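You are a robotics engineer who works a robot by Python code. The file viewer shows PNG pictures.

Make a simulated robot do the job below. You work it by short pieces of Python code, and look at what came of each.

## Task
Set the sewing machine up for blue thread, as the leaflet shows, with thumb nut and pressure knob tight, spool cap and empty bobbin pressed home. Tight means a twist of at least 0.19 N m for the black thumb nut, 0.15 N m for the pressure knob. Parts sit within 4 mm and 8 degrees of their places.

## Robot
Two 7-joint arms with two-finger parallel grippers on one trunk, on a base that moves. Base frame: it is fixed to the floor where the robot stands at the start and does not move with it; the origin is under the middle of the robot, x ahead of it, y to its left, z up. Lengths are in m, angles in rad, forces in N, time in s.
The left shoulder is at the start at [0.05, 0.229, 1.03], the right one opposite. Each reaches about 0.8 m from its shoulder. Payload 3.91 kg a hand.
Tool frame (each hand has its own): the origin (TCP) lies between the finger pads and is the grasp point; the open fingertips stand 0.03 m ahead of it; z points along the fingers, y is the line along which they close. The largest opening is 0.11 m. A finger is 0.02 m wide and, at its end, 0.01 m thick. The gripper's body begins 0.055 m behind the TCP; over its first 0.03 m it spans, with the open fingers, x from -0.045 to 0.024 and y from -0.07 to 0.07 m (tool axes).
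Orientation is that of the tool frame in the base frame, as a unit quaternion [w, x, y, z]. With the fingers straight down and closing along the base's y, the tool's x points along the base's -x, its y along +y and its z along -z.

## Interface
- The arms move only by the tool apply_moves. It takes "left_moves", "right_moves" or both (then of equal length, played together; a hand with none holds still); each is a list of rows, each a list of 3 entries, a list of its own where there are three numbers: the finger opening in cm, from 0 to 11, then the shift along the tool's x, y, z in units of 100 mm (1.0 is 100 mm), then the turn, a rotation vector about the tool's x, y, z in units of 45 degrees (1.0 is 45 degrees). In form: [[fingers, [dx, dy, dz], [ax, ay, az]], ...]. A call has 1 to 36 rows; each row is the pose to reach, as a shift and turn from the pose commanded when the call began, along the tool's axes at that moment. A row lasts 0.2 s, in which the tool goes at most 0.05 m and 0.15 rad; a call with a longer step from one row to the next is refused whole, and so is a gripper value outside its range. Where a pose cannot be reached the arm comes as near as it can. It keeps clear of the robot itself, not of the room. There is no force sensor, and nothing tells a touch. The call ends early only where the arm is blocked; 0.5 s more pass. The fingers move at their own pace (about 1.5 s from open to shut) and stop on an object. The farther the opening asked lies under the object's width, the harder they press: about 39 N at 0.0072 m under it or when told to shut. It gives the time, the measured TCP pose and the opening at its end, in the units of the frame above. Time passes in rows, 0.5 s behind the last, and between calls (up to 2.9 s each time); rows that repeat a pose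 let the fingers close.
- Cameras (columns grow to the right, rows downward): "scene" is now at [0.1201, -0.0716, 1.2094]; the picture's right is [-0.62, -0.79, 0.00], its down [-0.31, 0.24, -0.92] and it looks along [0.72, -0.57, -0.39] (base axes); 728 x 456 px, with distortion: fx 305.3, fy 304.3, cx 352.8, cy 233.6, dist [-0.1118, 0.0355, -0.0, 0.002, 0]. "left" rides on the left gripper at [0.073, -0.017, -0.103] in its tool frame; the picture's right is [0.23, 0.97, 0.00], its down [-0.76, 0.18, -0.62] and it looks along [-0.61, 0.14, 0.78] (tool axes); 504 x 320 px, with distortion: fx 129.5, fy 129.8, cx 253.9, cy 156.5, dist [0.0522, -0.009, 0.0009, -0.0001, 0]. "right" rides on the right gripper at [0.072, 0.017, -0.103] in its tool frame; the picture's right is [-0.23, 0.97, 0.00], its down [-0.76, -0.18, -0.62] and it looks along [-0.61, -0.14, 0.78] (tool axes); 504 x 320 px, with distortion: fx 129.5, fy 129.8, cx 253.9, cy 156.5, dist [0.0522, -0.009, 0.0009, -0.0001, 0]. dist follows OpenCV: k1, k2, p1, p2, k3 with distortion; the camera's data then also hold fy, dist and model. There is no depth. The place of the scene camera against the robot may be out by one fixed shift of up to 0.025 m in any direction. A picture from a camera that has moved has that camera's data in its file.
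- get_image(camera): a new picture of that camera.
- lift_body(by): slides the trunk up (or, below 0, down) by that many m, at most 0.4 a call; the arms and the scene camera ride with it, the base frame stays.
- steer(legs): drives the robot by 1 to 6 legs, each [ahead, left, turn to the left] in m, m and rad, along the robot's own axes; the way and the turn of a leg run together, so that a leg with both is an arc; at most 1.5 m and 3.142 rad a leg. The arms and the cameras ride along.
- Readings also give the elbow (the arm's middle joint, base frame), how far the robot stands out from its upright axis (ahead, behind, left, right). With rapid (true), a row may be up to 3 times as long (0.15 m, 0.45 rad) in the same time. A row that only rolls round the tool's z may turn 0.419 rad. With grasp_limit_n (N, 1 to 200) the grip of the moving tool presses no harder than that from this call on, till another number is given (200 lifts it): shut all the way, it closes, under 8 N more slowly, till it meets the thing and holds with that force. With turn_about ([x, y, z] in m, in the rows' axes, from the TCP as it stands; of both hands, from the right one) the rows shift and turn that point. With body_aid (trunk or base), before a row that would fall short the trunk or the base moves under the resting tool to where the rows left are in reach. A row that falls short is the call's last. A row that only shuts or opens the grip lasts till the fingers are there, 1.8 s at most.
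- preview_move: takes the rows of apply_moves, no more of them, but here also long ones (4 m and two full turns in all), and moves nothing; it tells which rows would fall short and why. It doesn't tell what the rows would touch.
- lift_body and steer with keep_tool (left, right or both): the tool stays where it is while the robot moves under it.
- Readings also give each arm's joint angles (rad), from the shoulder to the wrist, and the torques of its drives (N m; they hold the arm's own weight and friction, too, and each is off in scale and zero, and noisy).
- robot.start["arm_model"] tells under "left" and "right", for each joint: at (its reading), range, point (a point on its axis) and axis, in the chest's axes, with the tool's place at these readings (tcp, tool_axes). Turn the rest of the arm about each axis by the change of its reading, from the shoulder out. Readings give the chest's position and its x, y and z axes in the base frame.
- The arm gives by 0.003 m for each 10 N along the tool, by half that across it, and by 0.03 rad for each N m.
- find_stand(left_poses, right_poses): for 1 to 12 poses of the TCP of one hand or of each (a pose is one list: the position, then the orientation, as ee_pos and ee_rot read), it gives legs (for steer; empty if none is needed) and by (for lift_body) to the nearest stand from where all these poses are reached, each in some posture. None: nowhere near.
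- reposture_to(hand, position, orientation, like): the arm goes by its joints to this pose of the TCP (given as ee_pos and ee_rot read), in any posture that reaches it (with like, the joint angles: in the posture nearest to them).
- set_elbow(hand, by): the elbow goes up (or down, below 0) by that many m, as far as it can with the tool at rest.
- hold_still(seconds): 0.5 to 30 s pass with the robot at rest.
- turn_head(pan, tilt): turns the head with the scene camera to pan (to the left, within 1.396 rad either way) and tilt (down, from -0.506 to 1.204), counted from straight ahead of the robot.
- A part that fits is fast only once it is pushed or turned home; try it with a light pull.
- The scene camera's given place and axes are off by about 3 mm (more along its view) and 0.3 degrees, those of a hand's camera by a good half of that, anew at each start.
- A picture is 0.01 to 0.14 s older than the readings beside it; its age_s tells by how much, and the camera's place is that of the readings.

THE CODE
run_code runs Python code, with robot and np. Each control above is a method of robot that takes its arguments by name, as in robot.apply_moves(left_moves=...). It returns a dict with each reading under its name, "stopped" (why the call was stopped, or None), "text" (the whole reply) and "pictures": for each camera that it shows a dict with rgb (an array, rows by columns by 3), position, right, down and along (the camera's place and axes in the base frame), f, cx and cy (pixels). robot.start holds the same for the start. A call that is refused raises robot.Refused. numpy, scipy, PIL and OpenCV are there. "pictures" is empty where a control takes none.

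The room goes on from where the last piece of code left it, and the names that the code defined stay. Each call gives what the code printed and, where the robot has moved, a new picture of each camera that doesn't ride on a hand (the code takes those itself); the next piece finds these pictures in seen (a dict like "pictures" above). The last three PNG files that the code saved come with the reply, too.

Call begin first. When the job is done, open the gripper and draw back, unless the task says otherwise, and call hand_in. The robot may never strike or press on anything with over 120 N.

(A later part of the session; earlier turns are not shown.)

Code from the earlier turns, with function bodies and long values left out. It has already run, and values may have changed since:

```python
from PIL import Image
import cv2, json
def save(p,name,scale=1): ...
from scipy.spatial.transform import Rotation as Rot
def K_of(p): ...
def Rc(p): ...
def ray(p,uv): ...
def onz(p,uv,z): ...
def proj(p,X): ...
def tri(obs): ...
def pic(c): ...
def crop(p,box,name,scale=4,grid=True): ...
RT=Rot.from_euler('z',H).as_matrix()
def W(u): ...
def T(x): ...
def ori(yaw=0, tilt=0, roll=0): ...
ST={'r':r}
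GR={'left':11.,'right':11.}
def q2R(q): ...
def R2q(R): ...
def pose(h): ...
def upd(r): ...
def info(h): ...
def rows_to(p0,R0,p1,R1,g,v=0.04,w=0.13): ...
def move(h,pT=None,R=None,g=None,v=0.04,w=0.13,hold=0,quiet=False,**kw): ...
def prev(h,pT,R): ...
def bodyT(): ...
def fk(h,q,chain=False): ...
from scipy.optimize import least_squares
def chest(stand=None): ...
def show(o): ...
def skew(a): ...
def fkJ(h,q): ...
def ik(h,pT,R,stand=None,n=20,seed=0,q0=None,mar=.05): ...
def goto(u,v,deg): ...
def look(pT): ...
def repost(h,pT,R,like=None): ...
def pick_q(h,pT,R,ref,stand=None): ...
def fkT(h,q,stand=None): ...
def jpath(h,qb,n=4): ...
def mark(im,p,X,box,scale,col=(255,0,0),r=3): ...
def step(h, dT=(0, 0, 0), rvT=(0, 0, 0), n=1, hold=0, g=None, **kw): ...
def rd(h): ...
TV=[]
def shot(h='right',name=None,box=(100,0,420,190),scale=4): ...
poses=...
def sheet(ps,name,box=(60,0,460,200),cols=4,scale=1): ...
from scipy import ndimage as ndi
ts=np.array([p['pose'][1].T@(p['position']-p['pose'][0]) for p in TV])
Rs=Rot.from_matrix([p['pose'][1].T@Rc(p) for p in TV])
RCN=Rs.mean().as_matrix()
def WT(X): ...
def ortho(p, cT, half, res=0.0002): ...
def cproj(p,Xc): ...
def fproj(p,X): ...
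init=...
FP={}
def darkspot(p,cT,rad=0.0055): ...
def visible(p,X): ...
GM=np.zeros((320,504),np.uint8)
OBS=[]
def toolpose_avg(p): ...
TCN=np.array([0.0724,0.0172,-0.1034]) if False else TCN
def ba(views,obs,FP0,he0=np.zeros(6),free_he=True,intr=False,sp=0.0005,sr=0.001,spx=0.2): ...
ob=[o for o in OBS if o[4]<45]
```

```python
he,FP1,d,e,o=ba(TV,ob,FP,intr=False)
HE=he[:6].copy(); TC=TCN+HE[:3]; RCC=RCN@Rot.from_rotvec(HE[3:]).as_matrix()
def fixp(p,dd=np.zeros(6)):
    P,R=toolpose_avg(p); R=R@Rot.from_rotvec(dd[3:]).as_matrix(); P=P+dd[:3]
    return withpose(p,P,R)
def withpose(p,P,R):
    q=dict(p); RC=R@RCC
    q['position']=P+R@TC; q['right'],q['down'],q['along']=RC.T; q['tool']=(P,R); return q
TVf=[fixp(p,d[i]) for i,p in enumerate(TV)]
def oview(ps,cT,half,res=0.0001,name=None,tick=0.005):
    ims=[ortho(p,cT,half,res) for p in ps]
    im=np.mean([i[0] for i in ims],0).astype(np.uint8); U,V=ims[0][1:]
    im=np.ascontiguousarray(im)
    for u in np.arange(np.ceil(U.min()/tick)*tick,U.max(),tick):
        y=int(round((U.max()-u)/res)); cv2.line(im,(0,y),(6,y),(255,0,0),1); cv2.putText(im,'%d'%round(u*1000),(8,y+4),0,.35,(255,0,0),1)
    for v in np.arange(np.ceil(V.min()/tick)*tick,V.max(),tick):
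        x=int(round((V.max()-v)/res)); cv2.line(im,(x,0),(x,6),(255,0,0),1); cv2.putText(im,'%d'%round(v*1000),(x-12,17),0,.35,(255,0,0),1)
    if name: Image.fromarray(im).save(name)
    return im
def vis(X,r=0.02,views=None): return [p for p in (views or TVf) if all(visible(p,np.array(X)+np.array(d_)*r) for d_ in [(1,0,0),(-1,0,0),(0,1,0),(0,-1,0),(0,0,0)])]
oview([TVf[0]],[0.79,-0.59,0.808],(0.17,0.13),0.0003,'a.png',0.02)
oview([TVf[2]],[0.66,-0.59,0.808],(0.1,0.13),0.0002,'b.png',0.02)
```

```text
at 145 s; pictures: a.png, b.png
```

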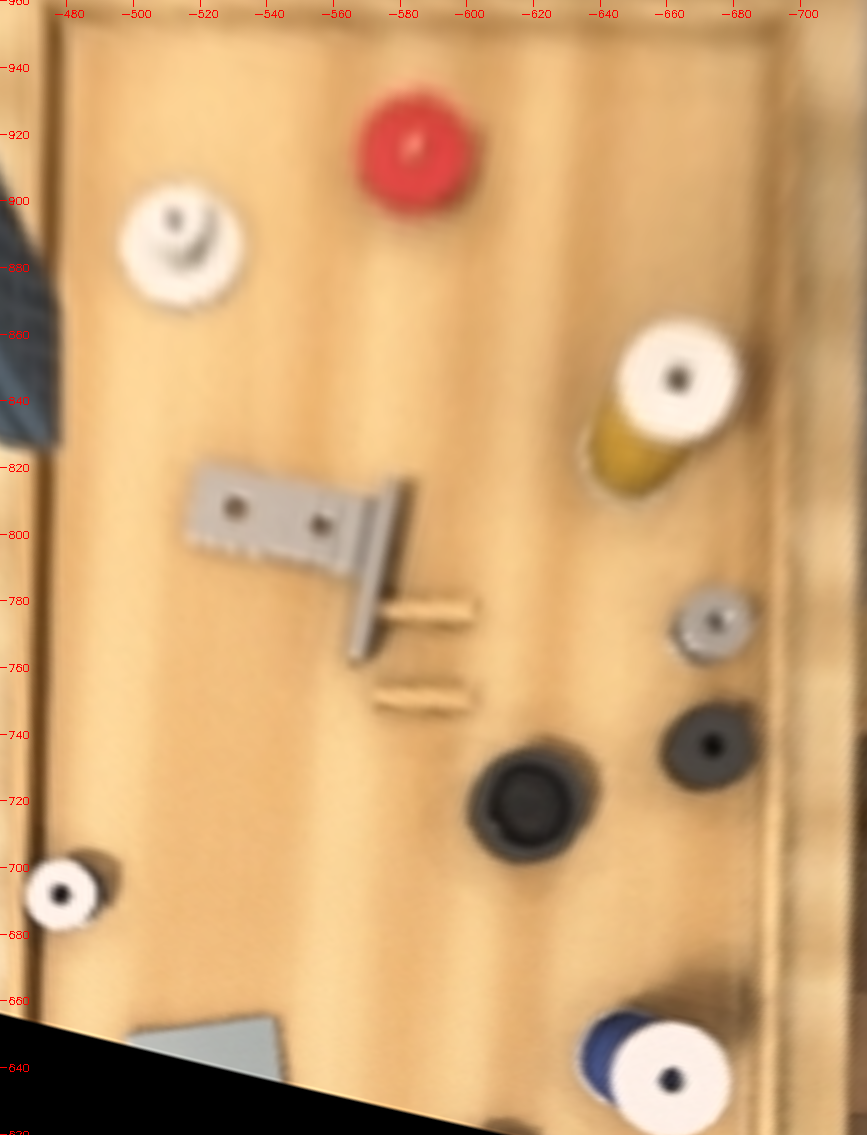

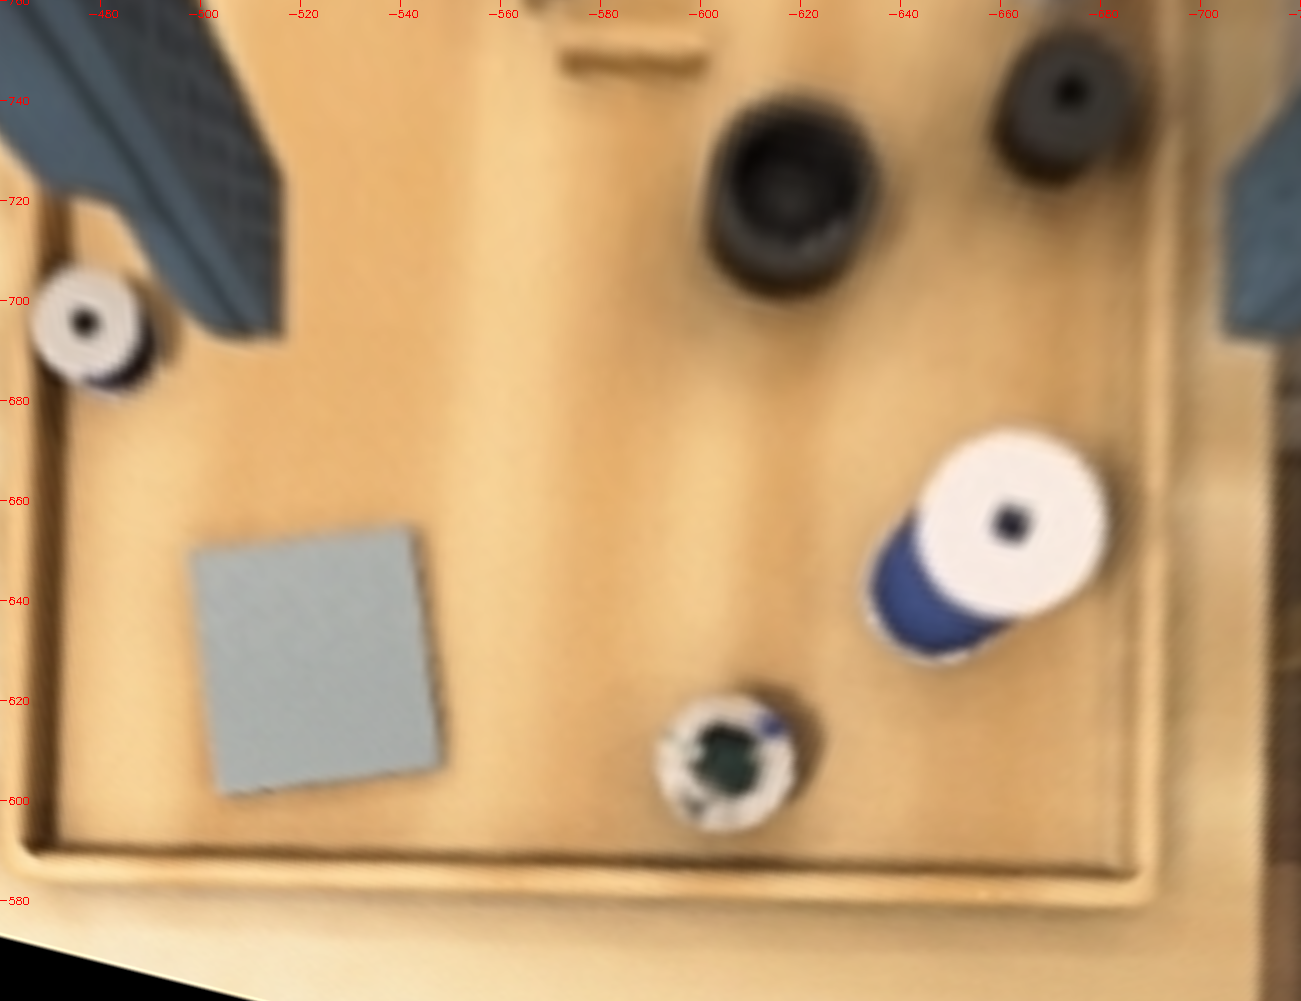

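```python
def sample(img,uv):
    return np.stack([ndi.map_coordinates(img[...,k].astype(float),[uv[...,1],uv[...,0]],order=3,mode='nearest') for k in range(3)],-1)
def edges(p,X,Xn,rng=2.0,sign=0,minc=8,mask=None):
    # X: table pts on the edge, Xn: pts slightly outside. Returns measured pixel edge pts, normals, strength
    uv=fproj(p,WT(X)); n=fproj(p,WT(Xn))-uv
    t=np.gradient(uv,axis=0); t/=np.linalg.norm(t,axis=1,keepdims=True)+1e-12
    nn=np.stack([-t[:,1],t[:,0]],1); nn*=np.sign((nn*n).sum(1))[:,None]
    s=np.arange(-rng-0.5,rng+0.51,0.1)
    v=sample(p['rgb'],uv[:,None,:]+s[None,:,None]*nn[:,None,:])
    dv=v[:,10:]-v[:,:-10]; g=np.linalg.norm(dv,axis=2)/1.732 if sign==0 else sign*dv.mean(2); s=s[5:-5]
    k=g.argmax(1); gm=g.max(1)
    w=np.clip(g-0.8*gm[:,None],0,None)*(np.abs(s[None]-s[k][:,None])<1.0); off=(w*s).sum(1)/(w.sum(1)+1e-9)
    M=GM if mask is None else mask
    Hh,Ww=p['rgb'].shape[:2]
    ok=(gm>minc)&(k>0)&(k<len(s)-1)&(uv[:,0]>3)&(uv[:,0]<Ww-4)&(uv[:,1]>3)&(uv[:,1]<Hh-4)
    if M is not False: ok&=M[np.clip(uv[:,1].astype(int),0,319),np.clip(uv[:,0].astype(int),0,503)]==0
    return uv+off[:,None]*nn,nn,ok,gm
AN=np.linspace(0,2*np.pi,72,endpoint=False)
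def circ(c,r,a=AN): return np.stack([c[0]+r*np.cos(a),c[1]+r*np.sin(a),np.full(len(a),c[2])],1)
def fitcircle(ps,c,r,side='far',free=(1,1,1,1),sign=0,mask=None,rngs=(2.5,1.5,1.2),minc=8,arc=None,verbose=True):
    x=np.r_[c,r].astype(float); fr=np.array(free,bool)
    for rng in rngs:
        D=[]
        for p in ps:
            X=circ(x[:3],x[3]); uv,nn,ok,gm=edges(p,X,circ(x[:3],x[3]+1e-4),rng,sign,minc,mask)
            cam=T(p['position']); dd=((cam[:2]-X[:,:2])*np.stack([np.cos(AN),np.sin(AN)],1)).sum(1)
            if side=='far': ok&=dd<0
            if side=='near': ok&=dd>0
            if arc is not None: ok&=arc(AN)
            if ok.sum()>3: D.append((p,ok,uv[ok],nn[ok]))
        def f(y):
            xx=x.copy();xx[fr]=y; X=WT(circ(xx[:3],xx[3]))
            return np.concatenate([((fproj(p,X[ok])-uv)*nn).sum(1) for p,ok,uv,nn in D])
        o=least_squares(f,x[fr],loss='cauchy',f_scale=0.2,x_scale=0.001); x[fr]=o.x
    if verbose: print('circle',(x*1000).round(2),'n',len(o.fun),'med',np.median(np.abs(o.fun)).round(3))
    return x
PARTS={}
for n,c,r_,side in [('case',[0.718,-0.617,0.818],0.0165,'far'),('bbob',FP1['bbob'],0.0105,'far'),('ebob',FP1['ebob'],0.0105,'far'),('nut',FP1['nut'],0.012,'far'),('bspool',FP1['bspool'],0.015,'all'),('felt',[0.913,-0.584,0.809],0.017,'far'),('cap',[0.886,-0.514,0.808],0.018,'far'),('knob',[0.607,-0.604,0.82],0.013,'far')]:
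    print(n,end=' ');PARTS[n]=fitcircle(TVf,c,r_,side,rngs=(3,2,1.5,1.2))
for n,c,r_ in [('case bottom',[0.718,-0.617,0.805],0.0165),('nut bottom',[0.7346,-0.6698,0.805],0.012),('felt bottom',[0.913,-0.584,0.805],0.017),('spool b',[0.6428,-0.6479,0.805],0.015)]:
    print(n,end=' ');fitcircle(TVf,c,r_,'near')
print('case inner',end=' ');fitcircle(TVf,PARTS['case'][:3],0.012,'far',sign=1,minc=3)
for n in ('bspool','bbob','ebob','nut','g1','g2'):
    print(n,'hole',end=' ');fitcircle(TVf,FP1[n],0.003,'all',sign=1)
```

```text
case circle [ 717.73 -617.05  817.31   16.89] n 809 med 0.094
bbob circle [ 691.93 -480.36  815.24   10.27] n 606 med 0.148
ebob circle [ 771.54 -672.26  815.51   10.19] n 735 med 0.097
nut circle [ 734.72 -670.09  817.68   12.63] n 628 med 0.15
bspool circle [ 642.87 -647.84  847.54   15.32] n 1125 med 0.2
felt circle [ 910.85 -584.17  814.08   16.99] n 362 med 0.159
cap circle [ 887.56 -514.27  807.14   17.91] n 392 med 0.117
knob circle [ 606.16 -603.6   820.44   12.79] n 357 med 0.186
case bottom circle [ 717.74 -617.14  805.6    16.76] n 566 med 0.105
nut bottom circle [ 734.7  -669.99  808.15   12.29] n 637 med 0.089
felt bottom circle [ 915.26 -587.04  806.59   19.44] n 391 med 0.217
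spool b circle [ 642.82 -648.23  807.46   13.78] n 542 med 0.121
case inner circle [ 717.68 -617.03  817.26   12.52] n 657 med 0.1
bspool hole circle [ 642.79 -647.91  847.91    2.98] n 1118 med 0.139
bbob hole circle [ 691.85 -480.36  815.39    2.65] n 1189 med 0.109
ebob hole circle [ 771.5  -672.1   815.13    2.54] n 1414 med 0.089
nut hole circle [ 734.69 -669.99  818.08    3.  ] n 1396 med 0.107
g1 hole circle [ 802.64 -556.2   807.96    2.84] n 1328 med 0.108
g2 hole circle [ 807.94 -530.87  807.81    3.35] n 1296 med 0.123
at 145 s; pictures: none, as the robot has not moved
```

```python
def persp(p,cT,half,px=300):
    # virtual pinhole camera looking at cT with z up
    o=np.array(p['position']); c=W(cT); f=(c-o); dist=np.linalg.norm(f); f/=dist
    rgt=np.cross(f,[0,0,1.]); rgt/=np.linalg.norm(rgt); dn=np.cross(f,rgt)
    a=np.linspace(-half,half,px); A,B=np.meshgrid(a,a)
    X=c+A.reshape(-1,1)*rgt+B.reshape(-1,1)*dn
    uv=fproj(p,X).reshape(px,px,2).astype(np.float32)
    im=cv2.remap(p['rgb'],uv[...,0],uv[...,1],cv2.INTER_CUBIC)
    return np.ascontiguousarray(im),np.degrees(np.arcsin(-f[2])),dist
def gallery(items,name,px=260,k=6,views=None):
    rows=[]
    for c,half in items:
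        ps=vis(c,half*0.6,views); L=[persp(p,c,half,px) for p in ps]; L.sort(key=lambda t:t[1])
        L=[L[int(i)] for i in np.linspace(0,len(L)-1,k)]
        for im,el,dist in L: cv2.putText(im,'%d %.2f'%(el,dist),(3,12),0,.4,(255,0,0),1)
        rows.append(np.hstack([l[0] for l in L]))
    Image.fromarray(np.vstack(rows)).save(name)
gallery([([0.911,-0.584,0.81],0.03),([0.8875,-0.514,0.81],0.03),([0.606,-0.6036,0.813],0.025),([0.7715,-0.672,0.81],0.02)],'a.png')
gallery([([0.628,-0.523,0.807],0.04),([0.795,-0.555,0.81],0.045),([0.7177,-0.617,0.81],0.025),([0.7347,-0.67,0.81],0.02)],'b.png')
```

```text
at 145 s; pictures: a.png, b.png
```

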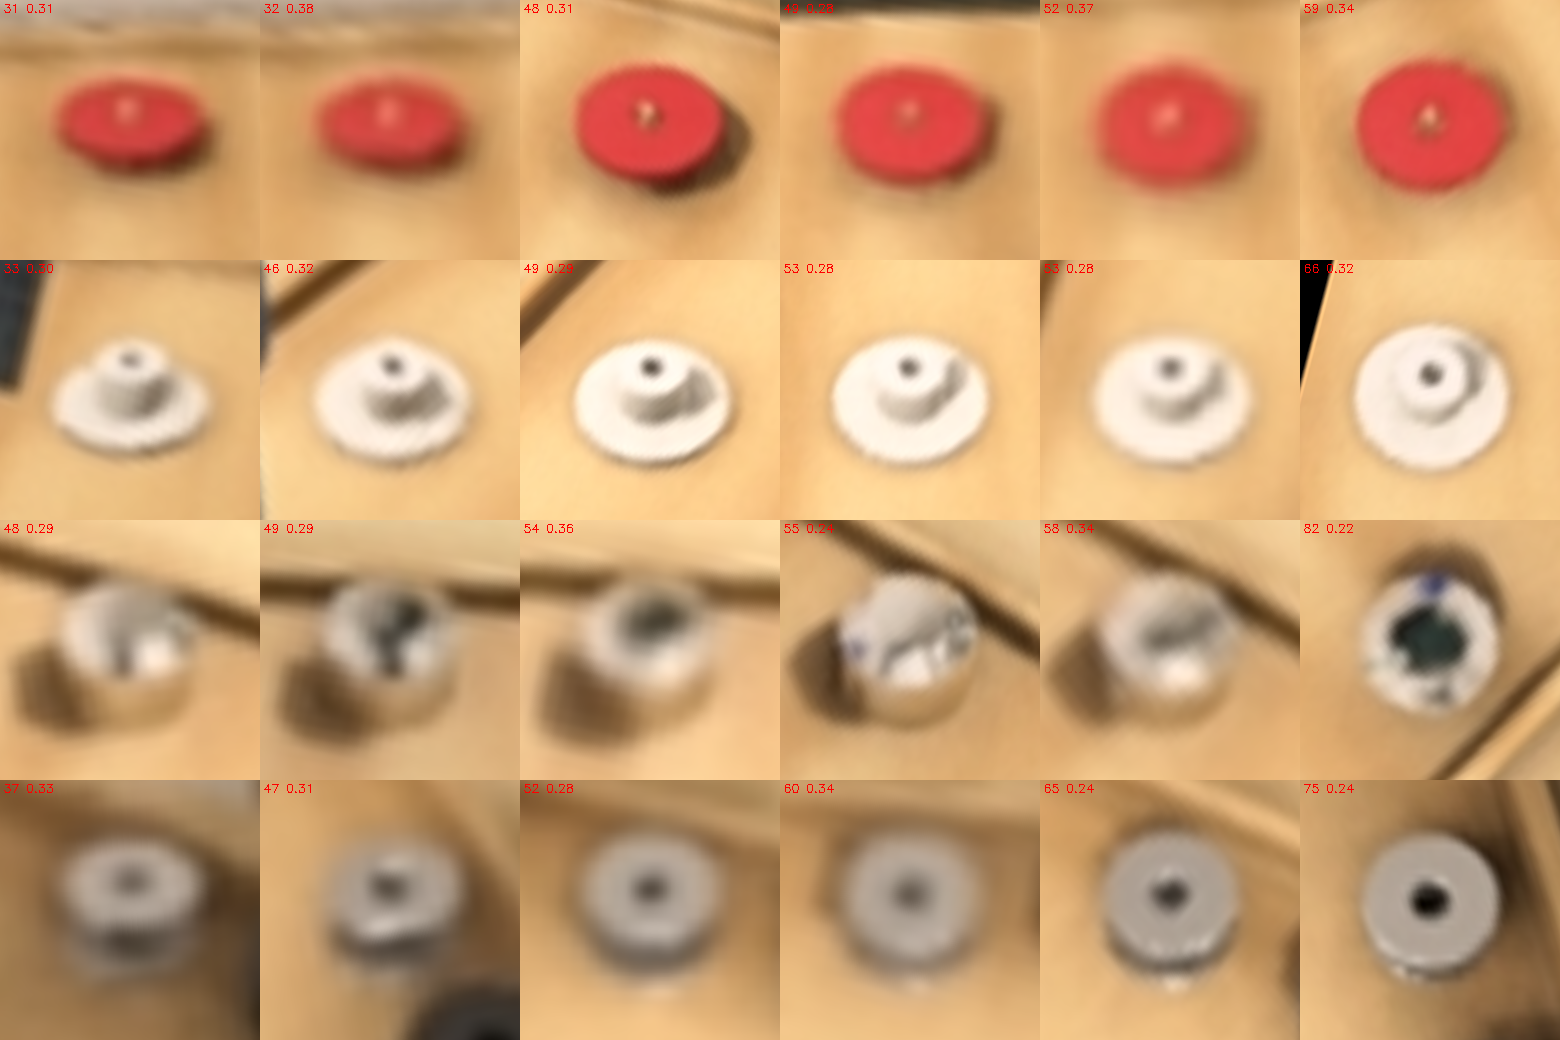

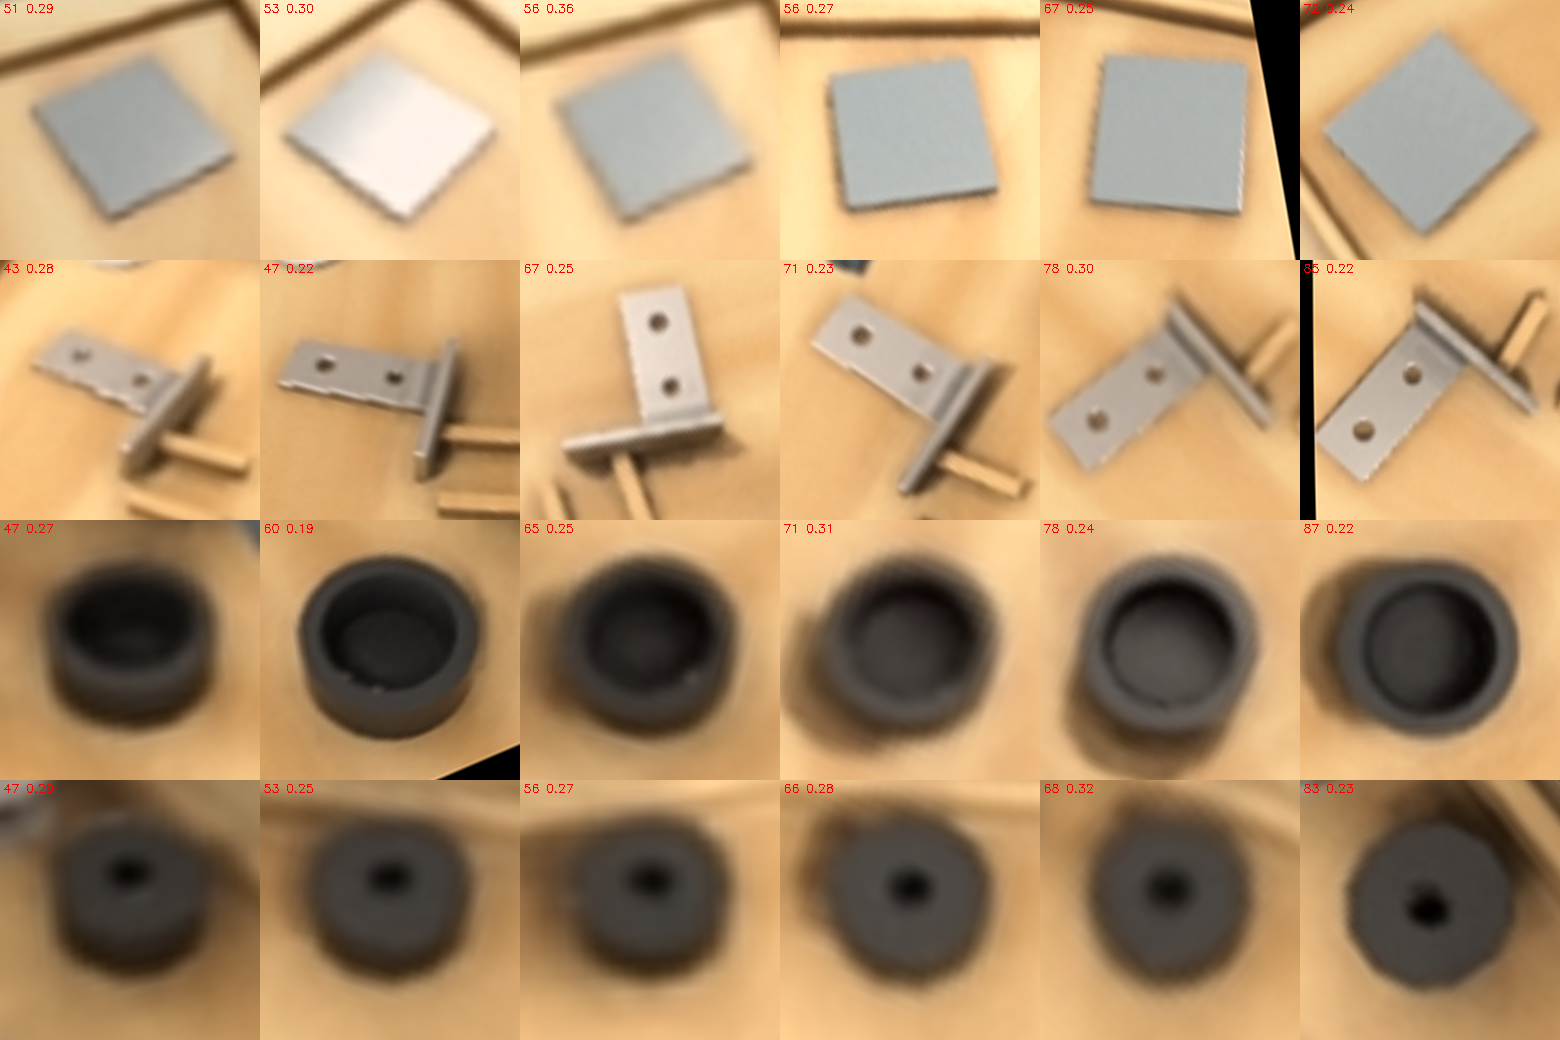

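```python
move('right',[0.66,-0.58,1.1],ori(0,10,0))
upd(robot.lift_body(by=0.09))
move('right',[0.55,-0.40,1.2],ori(0,10,0))
qa=np.array(ST['r']['right_joint angles']); qb=qa.copy(); qb[4]+=np.pi; qb[5]*=-1; qb[6]+=np.pi
print(qb)
for s in np.linspace(0,1,7):
    p,R,e,w=fkT('right',qa+(qb-qa)*s); print(round(s,2),p.round(2),T(R[:,2]).round(2),e.round(2))
QF=np.array([1.9,0.8,-1.9,1.7,1.5,-1.3,0.3])
for st in [(0.62,0.72,0,1.27),(0.55,0.72,-10,1.27)]:
  for p_,o_ in [([0.822,0.244,0.90],(0,15,0)),([0.82,0.16,0.905],(0,0,0)),([0.915,0.244,1.07],(0,0,0)),([0.917,0.062,1.14],(0,0,0)),([0.918,-0.017,1.07],(0,0,0))]:
    q=pick_q('right',p_,ori(*o_),QF,stand=st); print(st,p_,None if q is None else (q.round(2),fkT('right',q,st)[2].round(2)))
```

```text
right T [ 0.6606 -0.5799  1.1024] z [ 0.171  0.001 -0.985] y [0.007 1.    0.002] w 0.11 q [ 1.64  1.52 -1.46  2.12 -1.62  1.64 -2.1 ] elb [ 0.464 -0.826  1.237]
right T [ 0.552  -0.3985  1.1993] z [ 0.174 -0.    -0.985] y [0.006 1.    0.001] w 0.11 q [ 1.84  0.92 -1.46  2.27 -1.4   1.75 -1.33] elb [ 0.578 -0.689  1.339]
[ 1.84        0.916      -1.457       2.269       1.73659265 -1.754
  1.81159265]
0.0 [ 0.55 -0.4   1.2 ] [ 0.18  0.   -0.98] [ 0.58 -0.69  1.34]
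0.17 [ 0.44 -0.32  1.24] [-0.44  0.41 -0.8 ] [ 0.58 -0.69  1.34]
0.33 [ 0.4  -0.26  1.34] [-0.64  0.74 -0.23] [ 0.58 -0.69  1.34]
0.5 [ 0.47 -0.22  1.41] [-0.26  0.96  0.14] [ 0.58 -0.69  1.34]
0.67 [ 0.57 -0.22  1.37] [ 0.28  0.96 -0.07] [ 0.58 -0.69  1.34]
0.83 [ 0.6  -0.28  1.27] [ 0.44  0.62 -0.64] [ 0.58 -0.69  1.34]
1.0 [ 0.55 -0.4   1.2 ] [ 0.17  0.   -0.98] [ 0.58 -0.69  1.34]
(0.62, 0.72, 0, 1.27) [0.822, 0.244, 0.9] (array([ 1.09,  1.95, -2.  ,  2.15,  0.99, -0.51,  0.47]), array([0.58, 0.2 , 1.31]))
(0.62, 0.72, 0, 1.27) [0.82, 0.16, 0.905] (array([ 1.84,  2.04, -2.29,  1.83,  1.31, -1.14, -0.1 ]), array([0.55, 0.21, 1.22]))
(0.62, 0.72, 0, 1.27) [0.915, 0.244, 1.07] (array([ 2.03,  1.82, -1.99,  2.06,  1.49, -1.65,  0.26]), array([0.62, 0.19, 1.24]))
(0.62, 0.72, 0, 1.27) [0.917, 0.062, 1.14] (array([ 2.14,  1.71, -1.84,  1.37,  1.43, -1.84, -0.36]), array([0.65, 0.18, 1.25]))
(0.62, 0.72, 0, 1.27) [0.918, -0.017, 1.07] (array([ 2.  ,  1.56, -2.05,  0.91,  1.6 , -1.54, -0.65]), array([0.69, 0.18, 1.27]))
(0.55, 0.72, -10, 1.27) [0.822, 0.244, 0.9] (array([ 1.6 ,  1.52, -2.26,  1.96,  1.15, -0.73,  0.45]), array([0.54, 0.18, 1.26]))
(0.55, 0.72, -10, 1.27) [0.82, 0.16, 0.905] (array([ 1.54,  1.42, -2.12,  1.61,  1.54, -1.  ,  0.02]), array([0.57, 0.18, 1.26]))
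(0.55, 0.72, -10, 1.27) [0.915, 0.244, 1.07] (array([ 1.88,  1.24, -1.99,  1.71,  1.65, -1.44,  0.27]), array([0.62, 0.18, 1.3 ]))
(0.55, 0.72, -10, 1.27) [0.917, 0.062, 1.14] (array([ 1.94,  1.15, -1.97,  0.98,  1.72, -1.61, -0.38]), array([0.65, 0.19, 1.31]))
(0.55, 0.72, -10, 1.27) [0.918, -0.017, 1.07] None
at 149 s; pictures: scene
```

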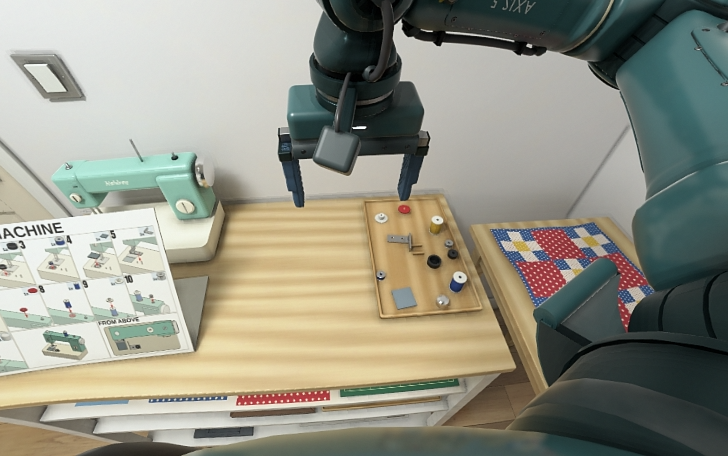

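```python
move('right',[0.70,-0.45,1.2],ori(0,10,0))
qa=np.array(ST['r']['right_joint angles']); qb=qa.copy(); qb[4]+=np.pi; qb[5]*=-1; qb[6]+=np.pi
for s in np.linspace(0,1,7):
    p,R,e,w=fkT('right',qa+(qb-qa)*s); print(round(s,2),p.round(2),T(R[:,2]).round(2),e.round(2))
jpath('right',qb,4)
```

```text
right T [ 0.7005 -0.4523  1.1987] z [ 0.175  0.003 -0.985] y [-0.004  1.     0.002] w 0.11 q [ 1.78  1.06 -1.5   1.85 -1.57  1.73 -1.91] elb [ 0.561 -0.727  1.319]
0.0 [ 0.7  -0.45  1.2 ] [ 0.18  0.   -0.98] [ 0.56 -0.73  1.32]
0.17 [ 0.64 -0.33  1.24] [-0.13  0.65 -0.75] [ 0.56 -0.73  1.32]
0.33 [ 0.64 -0.27  1.36] [-0.13  0.98 -0.16] [ 0.56 -0.73  1.32]
0.5 [ 0.72 -0.28  1.43] [0.29 0.93 0.21] [ 0.56 -0.73  1.32]
0.67 [ 0.81 -0.33  1.39] [ 0.75  0.67 -0.01] [ 0.56 -0.73  1.32]
0.83 [ 0.8  -0.39  1.27] [ 0.72  0.35 -0.6 ] [ 0.56 -0.73  1.32]
1.0 [ 0.7  -0.45  1.2 ] [ 0.18  0.   -0.98] [ 0.56 -0.73  1.32]
right T [ 0.6328 -0.2893  1.2977] z [-0.19   0.863 -0.468] y [0.844 0.387 0.371] w 0.11 q [ 1.86  1.05 -1.6   1.85 -0.72  0.84 -1.17] elb [ 0.559 -0.728  1.333]
right T [ 0.723  -0.2765  1.4269] z [0.293 0.933 0.21 ] y [ 0.52   0.029 -0.854] w 0.11 q [ 1.79  1.05 -1.51  1.85 -0.02  0.   -0.31] elb [ 0.563 -0.725  1.323]
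right T [ 0.8204 -0.3576  1.3308] z [ 0.809  0.511 -0.291] y [-0.585  0.648 -0.488] w 0.11 q [ 1.86  1.06 -1.59  1.85  0.8  -0.83  0.48] elb [ 0.557 -0.729  1.329]
right T [ 0.7014 -0.4528  1.2004] z [ 0.175  0.005 -0.985] y [-0.005  1.     0.004] w 0.11 q [ 1.76  1.06 -1.48  1.85  1.57 -1.74  1.23] elb [ 0.56  -0.725  1.316]
at 157 s; pictures: scene
```

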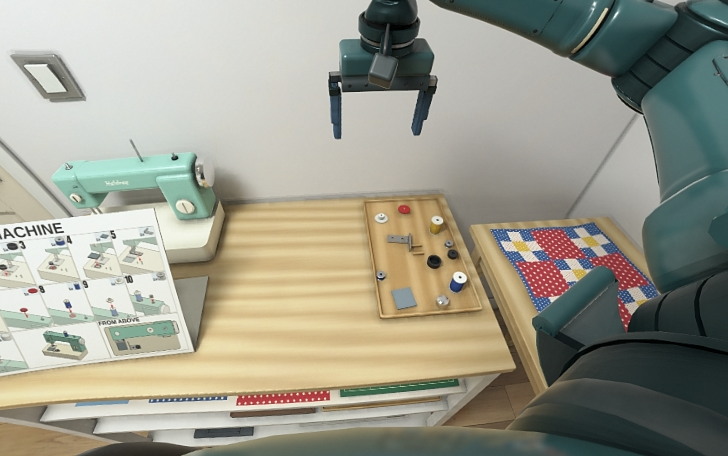

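```python
def boxpts(x0,x1,y0,y1,z0,z1,s=0.008):
    g=[np.linspace(a,b,max(2,int(np.ceil((b-a)/s))+1)) for a,b in ((x0,x1),(y0,y1),(z0,z1))]
    return np.array(np.meshgrid(*g,indexing='ij')).reshape(3,-1).T
def cylpts(r,z0,z1): return np.array([[r*np.cos(a),r*np.sin(a),z] for a in np.linspace(0,2*np.pi,16,endpoint=False) for z in np.linspace(z0,z1,4)])
def handpts(w):
    y=max(0.056,w/2+0.016)
    return np.vstack([boxpts(-.031,.024,-y,y,-.075,-.055),boxpts(-.031,.024,-.056,.056,-.115,-.075),boxpts(-.045,-.03,-.035,.035,-.115,-.065),cylpts(.036,-.16,-.115),cylpts(.055,-.22,-.16),
        boxpts(.06,.098,-.005,.04,-.14,-.098),boxpts(-.018,.012,w/2,w/2+.016,-.055,-.005),boxpts(-.018,.012,-w/2-.016,-w/2,-.055,-.005)])
BOX={'head':([0.876,0.218,0.925],[0.957,0.274,1.034]),'dial':([0.865,0.229,0.961],[0.88,0.259,0.991]),'tpin':([0.863,0.222,1.009],[0.88,0.231,1.017]),'arm':([0.883,-0.05,0.98],[0.952,0.22,1.034]),'col':([0.85,-0.08,0.87],[0.957,0.045,1.02]),
 'wall':([0.998,-2,0],[1.2,2,3]),'switch':([0.985,0.175,1.16],[1.1,0.265,1.25]),'pin':([0.913,0.058,1.03],[0.921,0.066,1.093])}
la,lb,lc=np.array([0.660,0.349,1.078]),np.array([0.685,-0.068,1.078]),np.array([0.518,0.346,0.81])
e1=(lb-la)/np.linalg.norm(lb-la); e2=lc-la; e2-=e1*(e2@e1); L2=np.linalg.norm(e2); e2/=L2; e3=np.cross(e1,e2)
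def dists(X):
    o={n:np.linalg.norm(np.maximum(np.maximum(np.array(a)-X,X-np.array(b)),0),axis=1) for n,(a,b) in BOX.items()}
    Y=(X-la)@np.array([e1,e2,e3]).T
    o['leaf']=np.linalg.norm(np.maximum(np.maximum(np.array([0,0,-.008])-Y,Y-np.array([0.418,L2,.008])),0),axis=1)
    return o
def clear(pT=None,R=None,elb=None,w=None,show=True,th=0.06):
    if pT is None: P,R=pose('right'); pT=T(P)
    if w is None: w=ST['r']['right_gripper_width']
    if elb is None: elb=T(ST['r']['right_elbow'])
    RR=RT.T@R; X=np.array(pT)+handpts(w)@RR.T
    o={n:v.min() for n,v in dists(X).items()}
    wr=np.array(pT)-0.19*RR[:,2]; s=np.linspace(0.1,1,20)
    A=wr+(np.array(elb)-wr)*s[:,None]; rad=0.05+0.025*s
    o.update({'fore_'+n:(v-rad).min() for n,v in dists(A).items()})
    o={n:int(round(v*1000)) for n,v in sorted(o.items(),key=lambda t:t[1]) if v<th}
    if show: print('clear mm',o)
    return o
def carry(R=None,z=1.21):
    c,C=chest(); p=c+C@np.array([0.36,-0.38,0]); p[2]=z
    move('right',p,R)
def to_machine(u=0.62,v=0.728,hd=-25):
    (x,y),h,z=bodyT()
    goto(0.11,0.76,hd); goto(u,0.745,hd); goto(u,v,hd)
def to_tray():
    (x,y),h,z=bodyT()
    goto(x,0.76,h); goto(0.11,0.76,25); goto(0.11,-0.38,25); goto(0.15,-0.38,25)
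carry(ori(-15,10,0))
goto(0.12,-0.38,25)
to_machine()
info('right');clear()
S7=look([0.85,0.2,0.92]);save(S7,'a.png',2)
```

```text
right T [ 0.6435 -0.5648  1.2113] z [ 0.169 -0.049 -0.984] y [ 0.263  0.965 -0.003] w 0.11 q [ 1.8   1.43 -1.4   2.12  1.63 -1.86  1.39] elb [ 0.485 -0.809  1.3  ]
body (array([ 0.122, -0.377]), np.float64(25.0), 1.2829) [0.414, 0.295, 0.439, 0.596]
body (array([0.12 , 0.748]), np.float64(-25.4), 1.2828) [0.414, 0.295, 0.438, 0.596]
body (array([0.624, 0.755]), np.float64(-24.8), 1.2837) [0.414, 0.295, 0.439, 0.596]
body (array([0.62 , 0.726]), np.float64(-24.8), 1.2837) [0.414, 0.295, 0.438, 0.597]
right T [0.7859 0.2278 1.2099] z [ 0.069 -0.161 -0.985] y [ 0.913  0.408 -0.003] w 0.11 q [ 1.8   1.43 -1.4   2.12  1.63 -1.86  1.39] elb [0.498 0.193 1.303]
clear mm {}
at 177 s; pictures: scene, a.png
```

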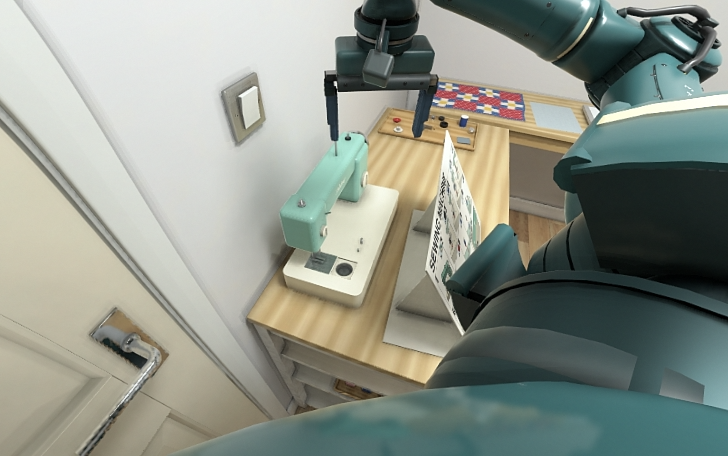

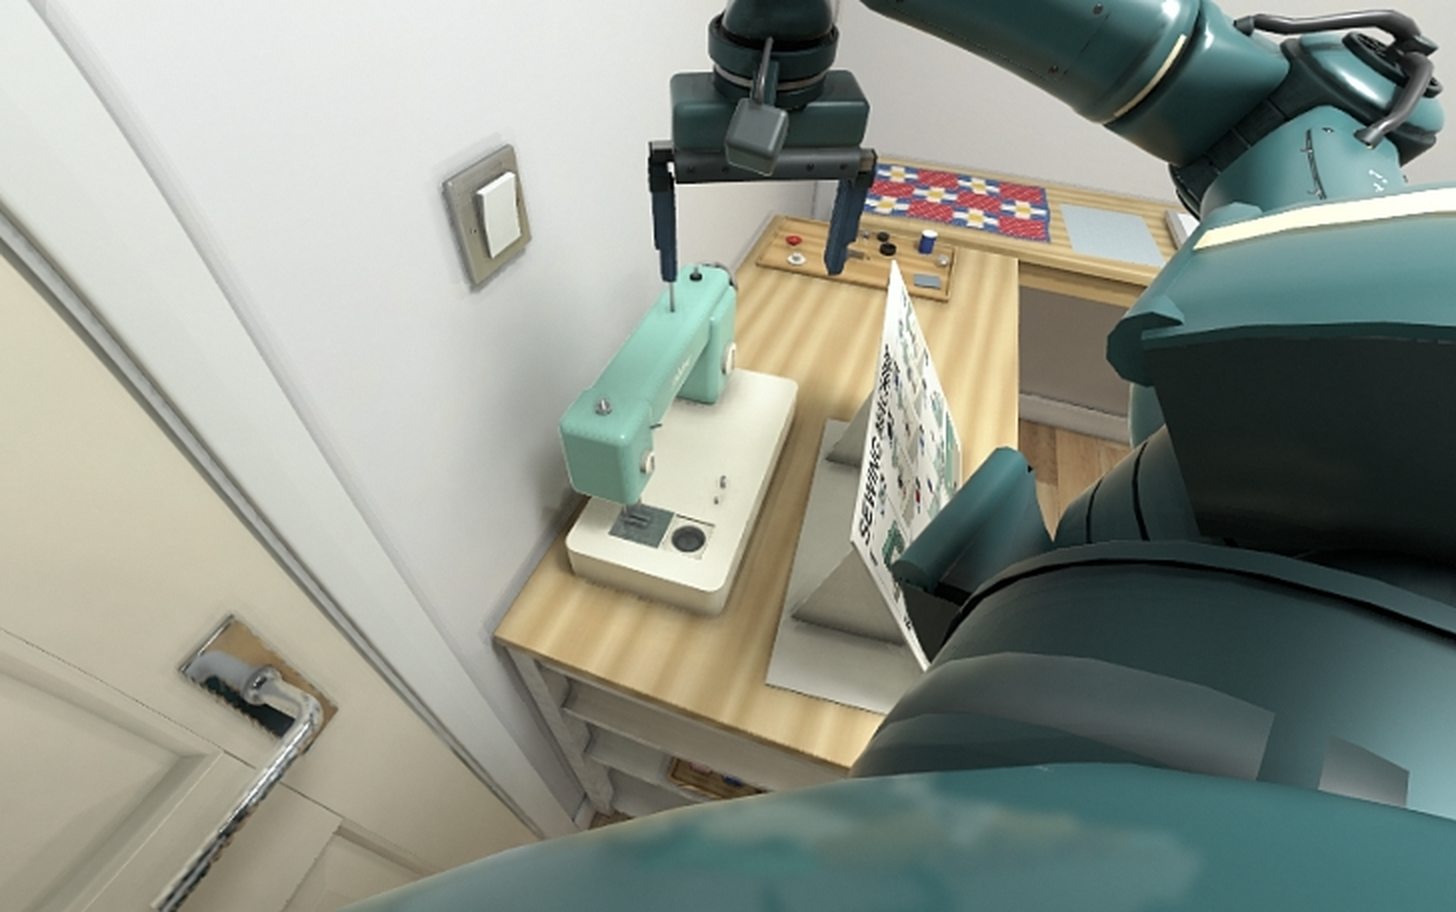

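```python
from scipy.spatial.transform import Slerp
def safe(pT,R=None,mn=8,ign=(),**kw):
    P,R0=pose('right'); p0=T(P); R=R0 if R is None else R
    sl=Slerp([0,1],Rot.from_matrix([R0,R])); worst={}
    for s in np.linspace(0.1,1,10):
        o=clear(p0+(np.array(pT)-p0)*s,sl(s).as_matrix(),w=max(GR['right'],kw.get('g') or 0)/100,show=False,th=0.03)
        for n,v in o.items():
            if n not in ign: worst[n]=min(v,worst.get(n,99))
    if worst and min(worst.values())<mn: raise Exception('too close %s'%worst)
    return move('right',pT,R,**kw)
MV=[]
for p_,o_ in [([0.82,0.22,1.16],(0,10,0)),([0.84,0.24,1.11],(0,15,0)),([0.86,0.25,1.10],(-40,10,0)),([0.84,0.16,1.11],(25,15,0)),([0.85,0.10,1.14],(0,15,0)),([0.87,0.10,1.16],(-50,10,0)),([0.85,0.03,1.14],(-30,25,0)),([0.82,0.03,1.10],(0,30,0)),([0.80,0.12,1.12],(-70,0,0)),([0.80,0.20,1.10],(-90,0,0))]:
    safe(p_,ori(*o_),quiet=True,hold=1); MV.append(shot()); clear(th=0.04)
info('right')
sheet(MV,'a.png')
```

```text
clear mm {}
clear mm {}
clear mm {}
clear mm {}
clear mm {}
clear mm {}
clear mm {}
clear mm {}
clear mm {}
clear mm {}
right T [0.7974 0.1999 1.1001] z [-0.006  0.005 -1.   ] y [ 1.    -0.    -0.007] w 0.11 q [ 1.52  1.43 -1.5   1.95  1.58 -1.6   1.66] elb [0.499 0.192 1.283]
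at 194 s; pictures: scene, a.png
```

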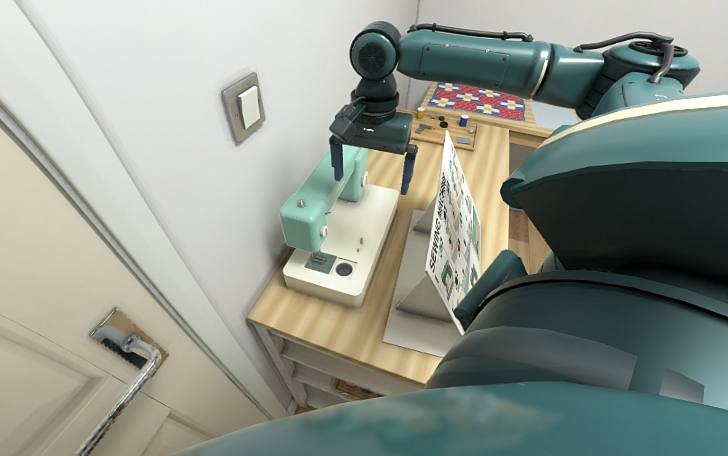

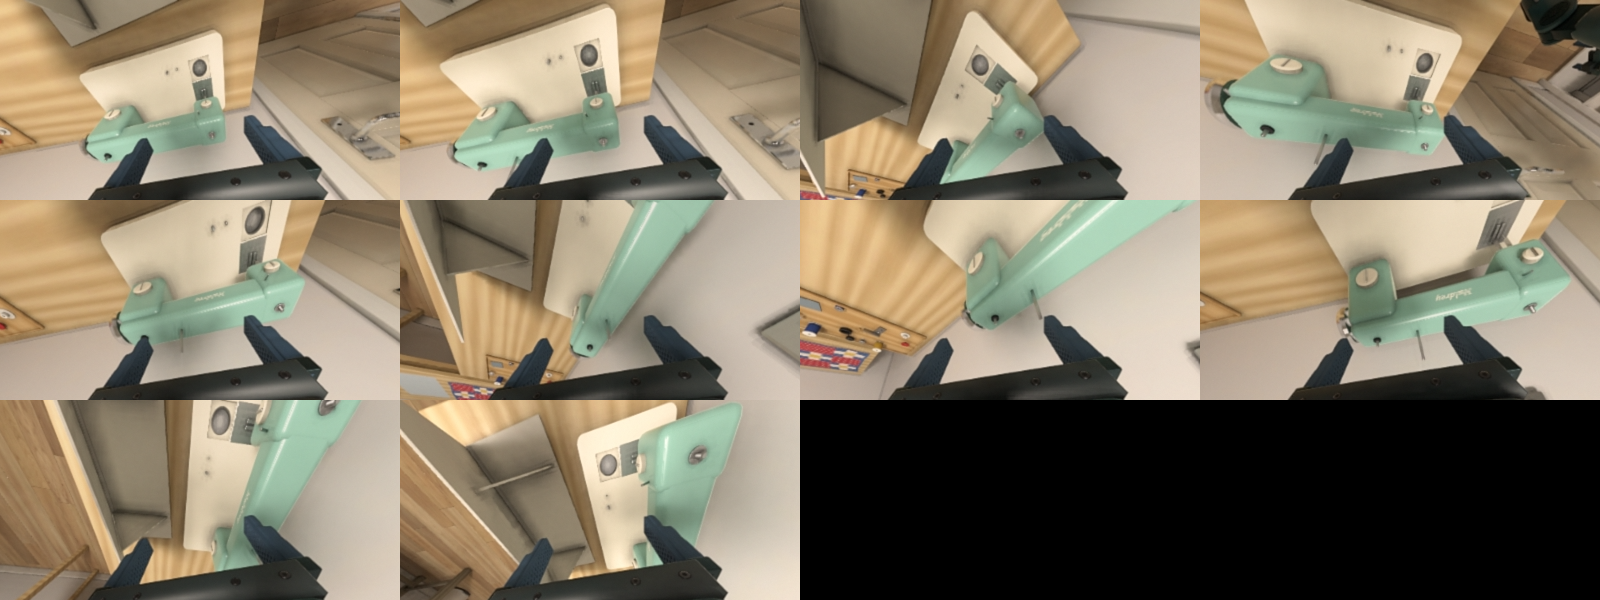

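```python
MVf=[fixp(p) for p in MV]
def drawlines(im,p,lines,box,scale,col=(255,0,0)):
    for a,b in lines:
        X=np.linspace(a,b,12); Xc=(WT(X)-p['position'])@Rc(p)
        if (Xc[:,2]<0.02).any() or (np.hypot(Xc[:,0],Xc[:,1])/Xc[:,2]>2.2).any(): continue
        uv=(fproj(p,WT(X))-box[:2]+.5)*scale
        cv2.polylines(im,[(uv*16).astype(np.int32)],False,col,1,cv2.LINE_AA,4)
def boxlines(a,b):
    L=[]
    for i in range(3):
        for s in (0,1):
            for t in (0,1):
                p=np.array(a,float);j,k=[x for x in range(3) if x!=i]
                p[j]=(a,b)[s][j];p[k]=(a,b)[t][k];q=p.copy();q[i]=b[i];L.append((p,q))
    return L
L=sum([boxlines(*BOX[n]) for n in ('head','dial','tpin','arm','col','pin')],[])+[(la,lb),(la,lc)]
for k,nm in ((9,'a.png'),(3,'b.png')):
    box=np.array((60,0,440,190)); im=crop(MVf[k],box,None,4); drawlines(im,MVf[k],L,box,4); Image.fromarray(im).save(nm)
oview([MVf[1],MVf[0],MVf[2],MVf[3]],[0.84,0.21,0.868],(0.06,0.075),0.00015,'c.png',0.01)
```

```text
at 194 s; pictures: a.png, b.png, c.png
```

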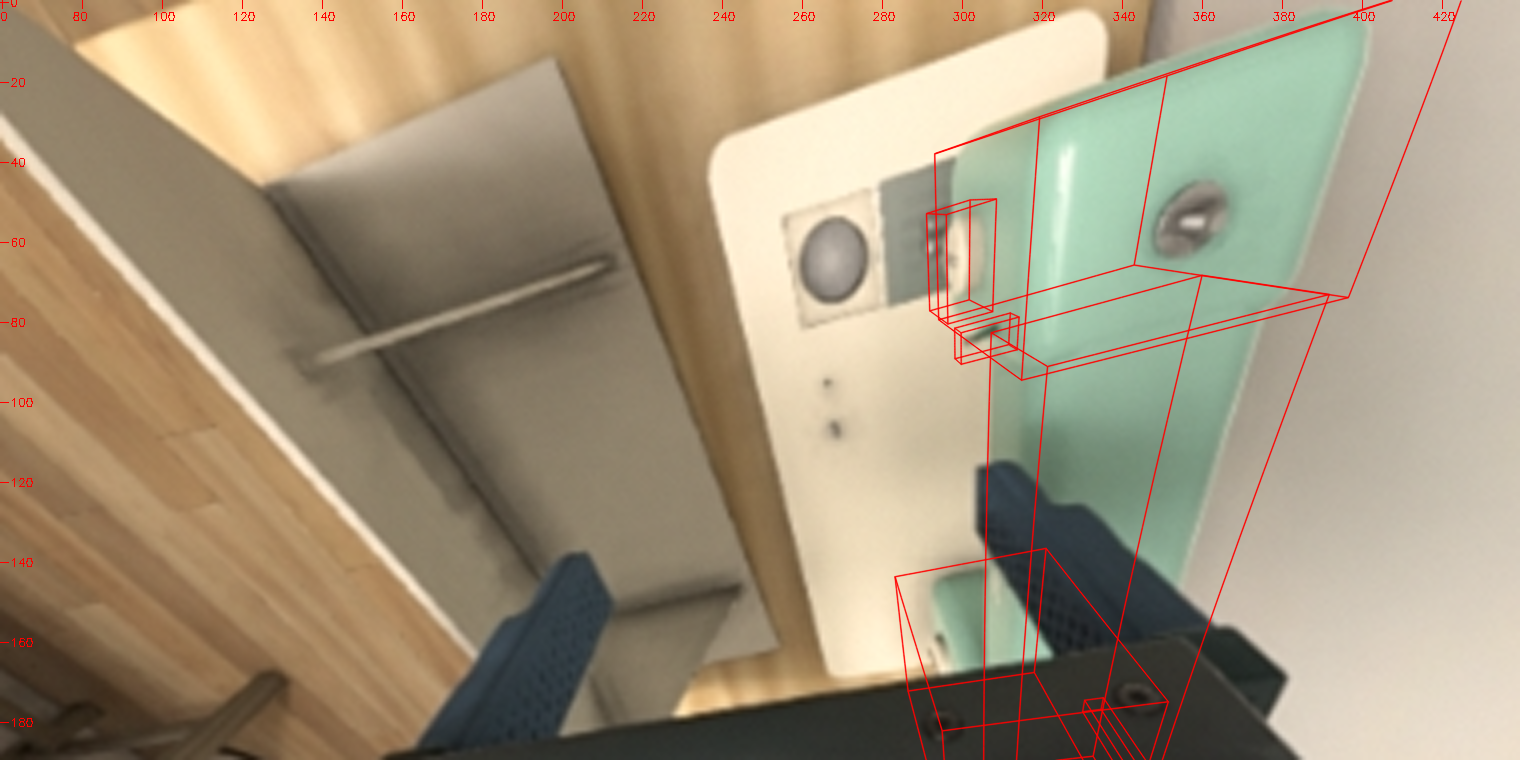

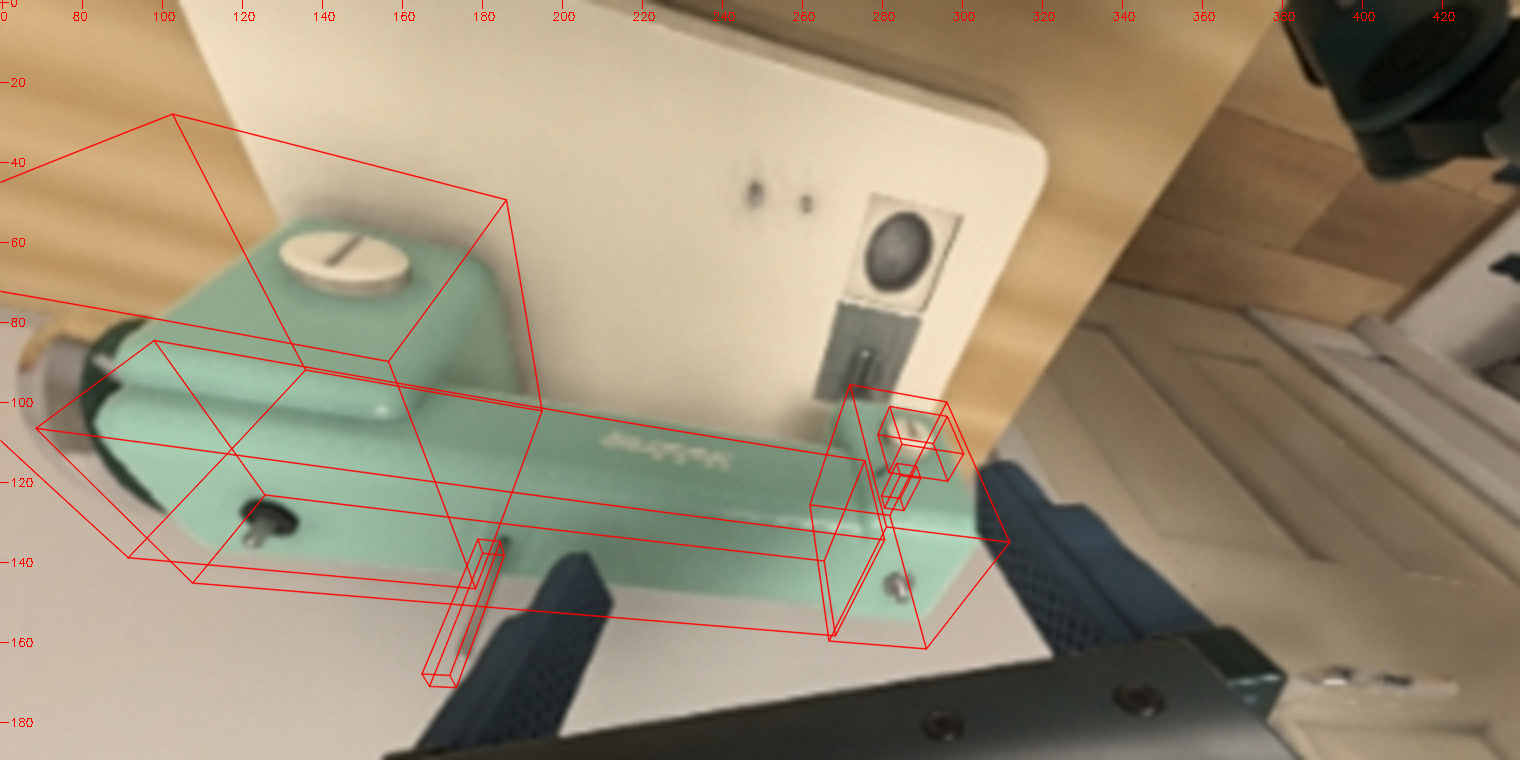

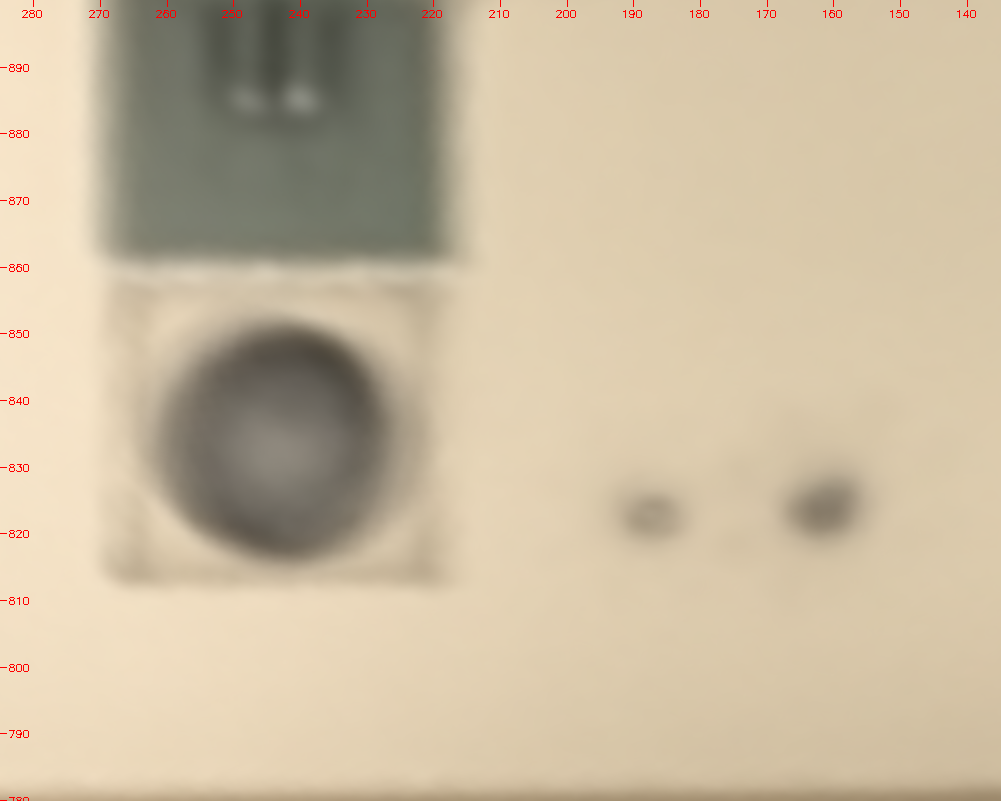

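```python
safe([0.80,0.22,1.08],ori(0,0,0),mn=12); clear()
safe([0.80,0.22,1.0],ori(0,0,0),mn=12,hold=1); clear(); MV.append(shot())
safe([0.80,0.22,0.95],ori(0,0,0),mn=12,hold=1); clear(); MV.append(shot(name='a.png'))
S8=pic('scene'); crop(S8,(250,130,500,350),'b.png',4)
```

```text
right T [0.8027 0.2198 1.0799] z [ 0.005 -0.003 -1.   ] y [-0.004  1.    -0.003] w 0.11 q [ 1.51  1.41 -1.55  2.01  1.54 -1.54  0.16] elb [0.502 0.191 1.28 ]
clear mm {}
right T [0.7981 0.2182 0.9988] z [ 0.001 -0.004 -1.   ] y [-0.002  1.    -0.004] w 0.11 q [ 1.34  1.39 -1.63  1.96  1.42 -1.32  0.17] elb [0.507 0.194 1.265]
clear mm {'leaf': 33, 'head': 44, 'arm': 50, 'tpin': 50, 'dial': 53}
right T [0.8013 0.2223 0.9492] z [-0.003  0.006 -1.   ] y [-0.002  1.     0.006] w 0.11 q [ 1.3   1.32 -1.73  1.9   1.36 -1.19  0.18] elb [0.523 0.189 1.256]
clear mm {'tpin': 17, 'leaf': 29, 'head': 29, 'dial': 30, 'arm': 36, 'fore_leaf': 48}
at 198 s; pictures: scene, a.png, b.png
```

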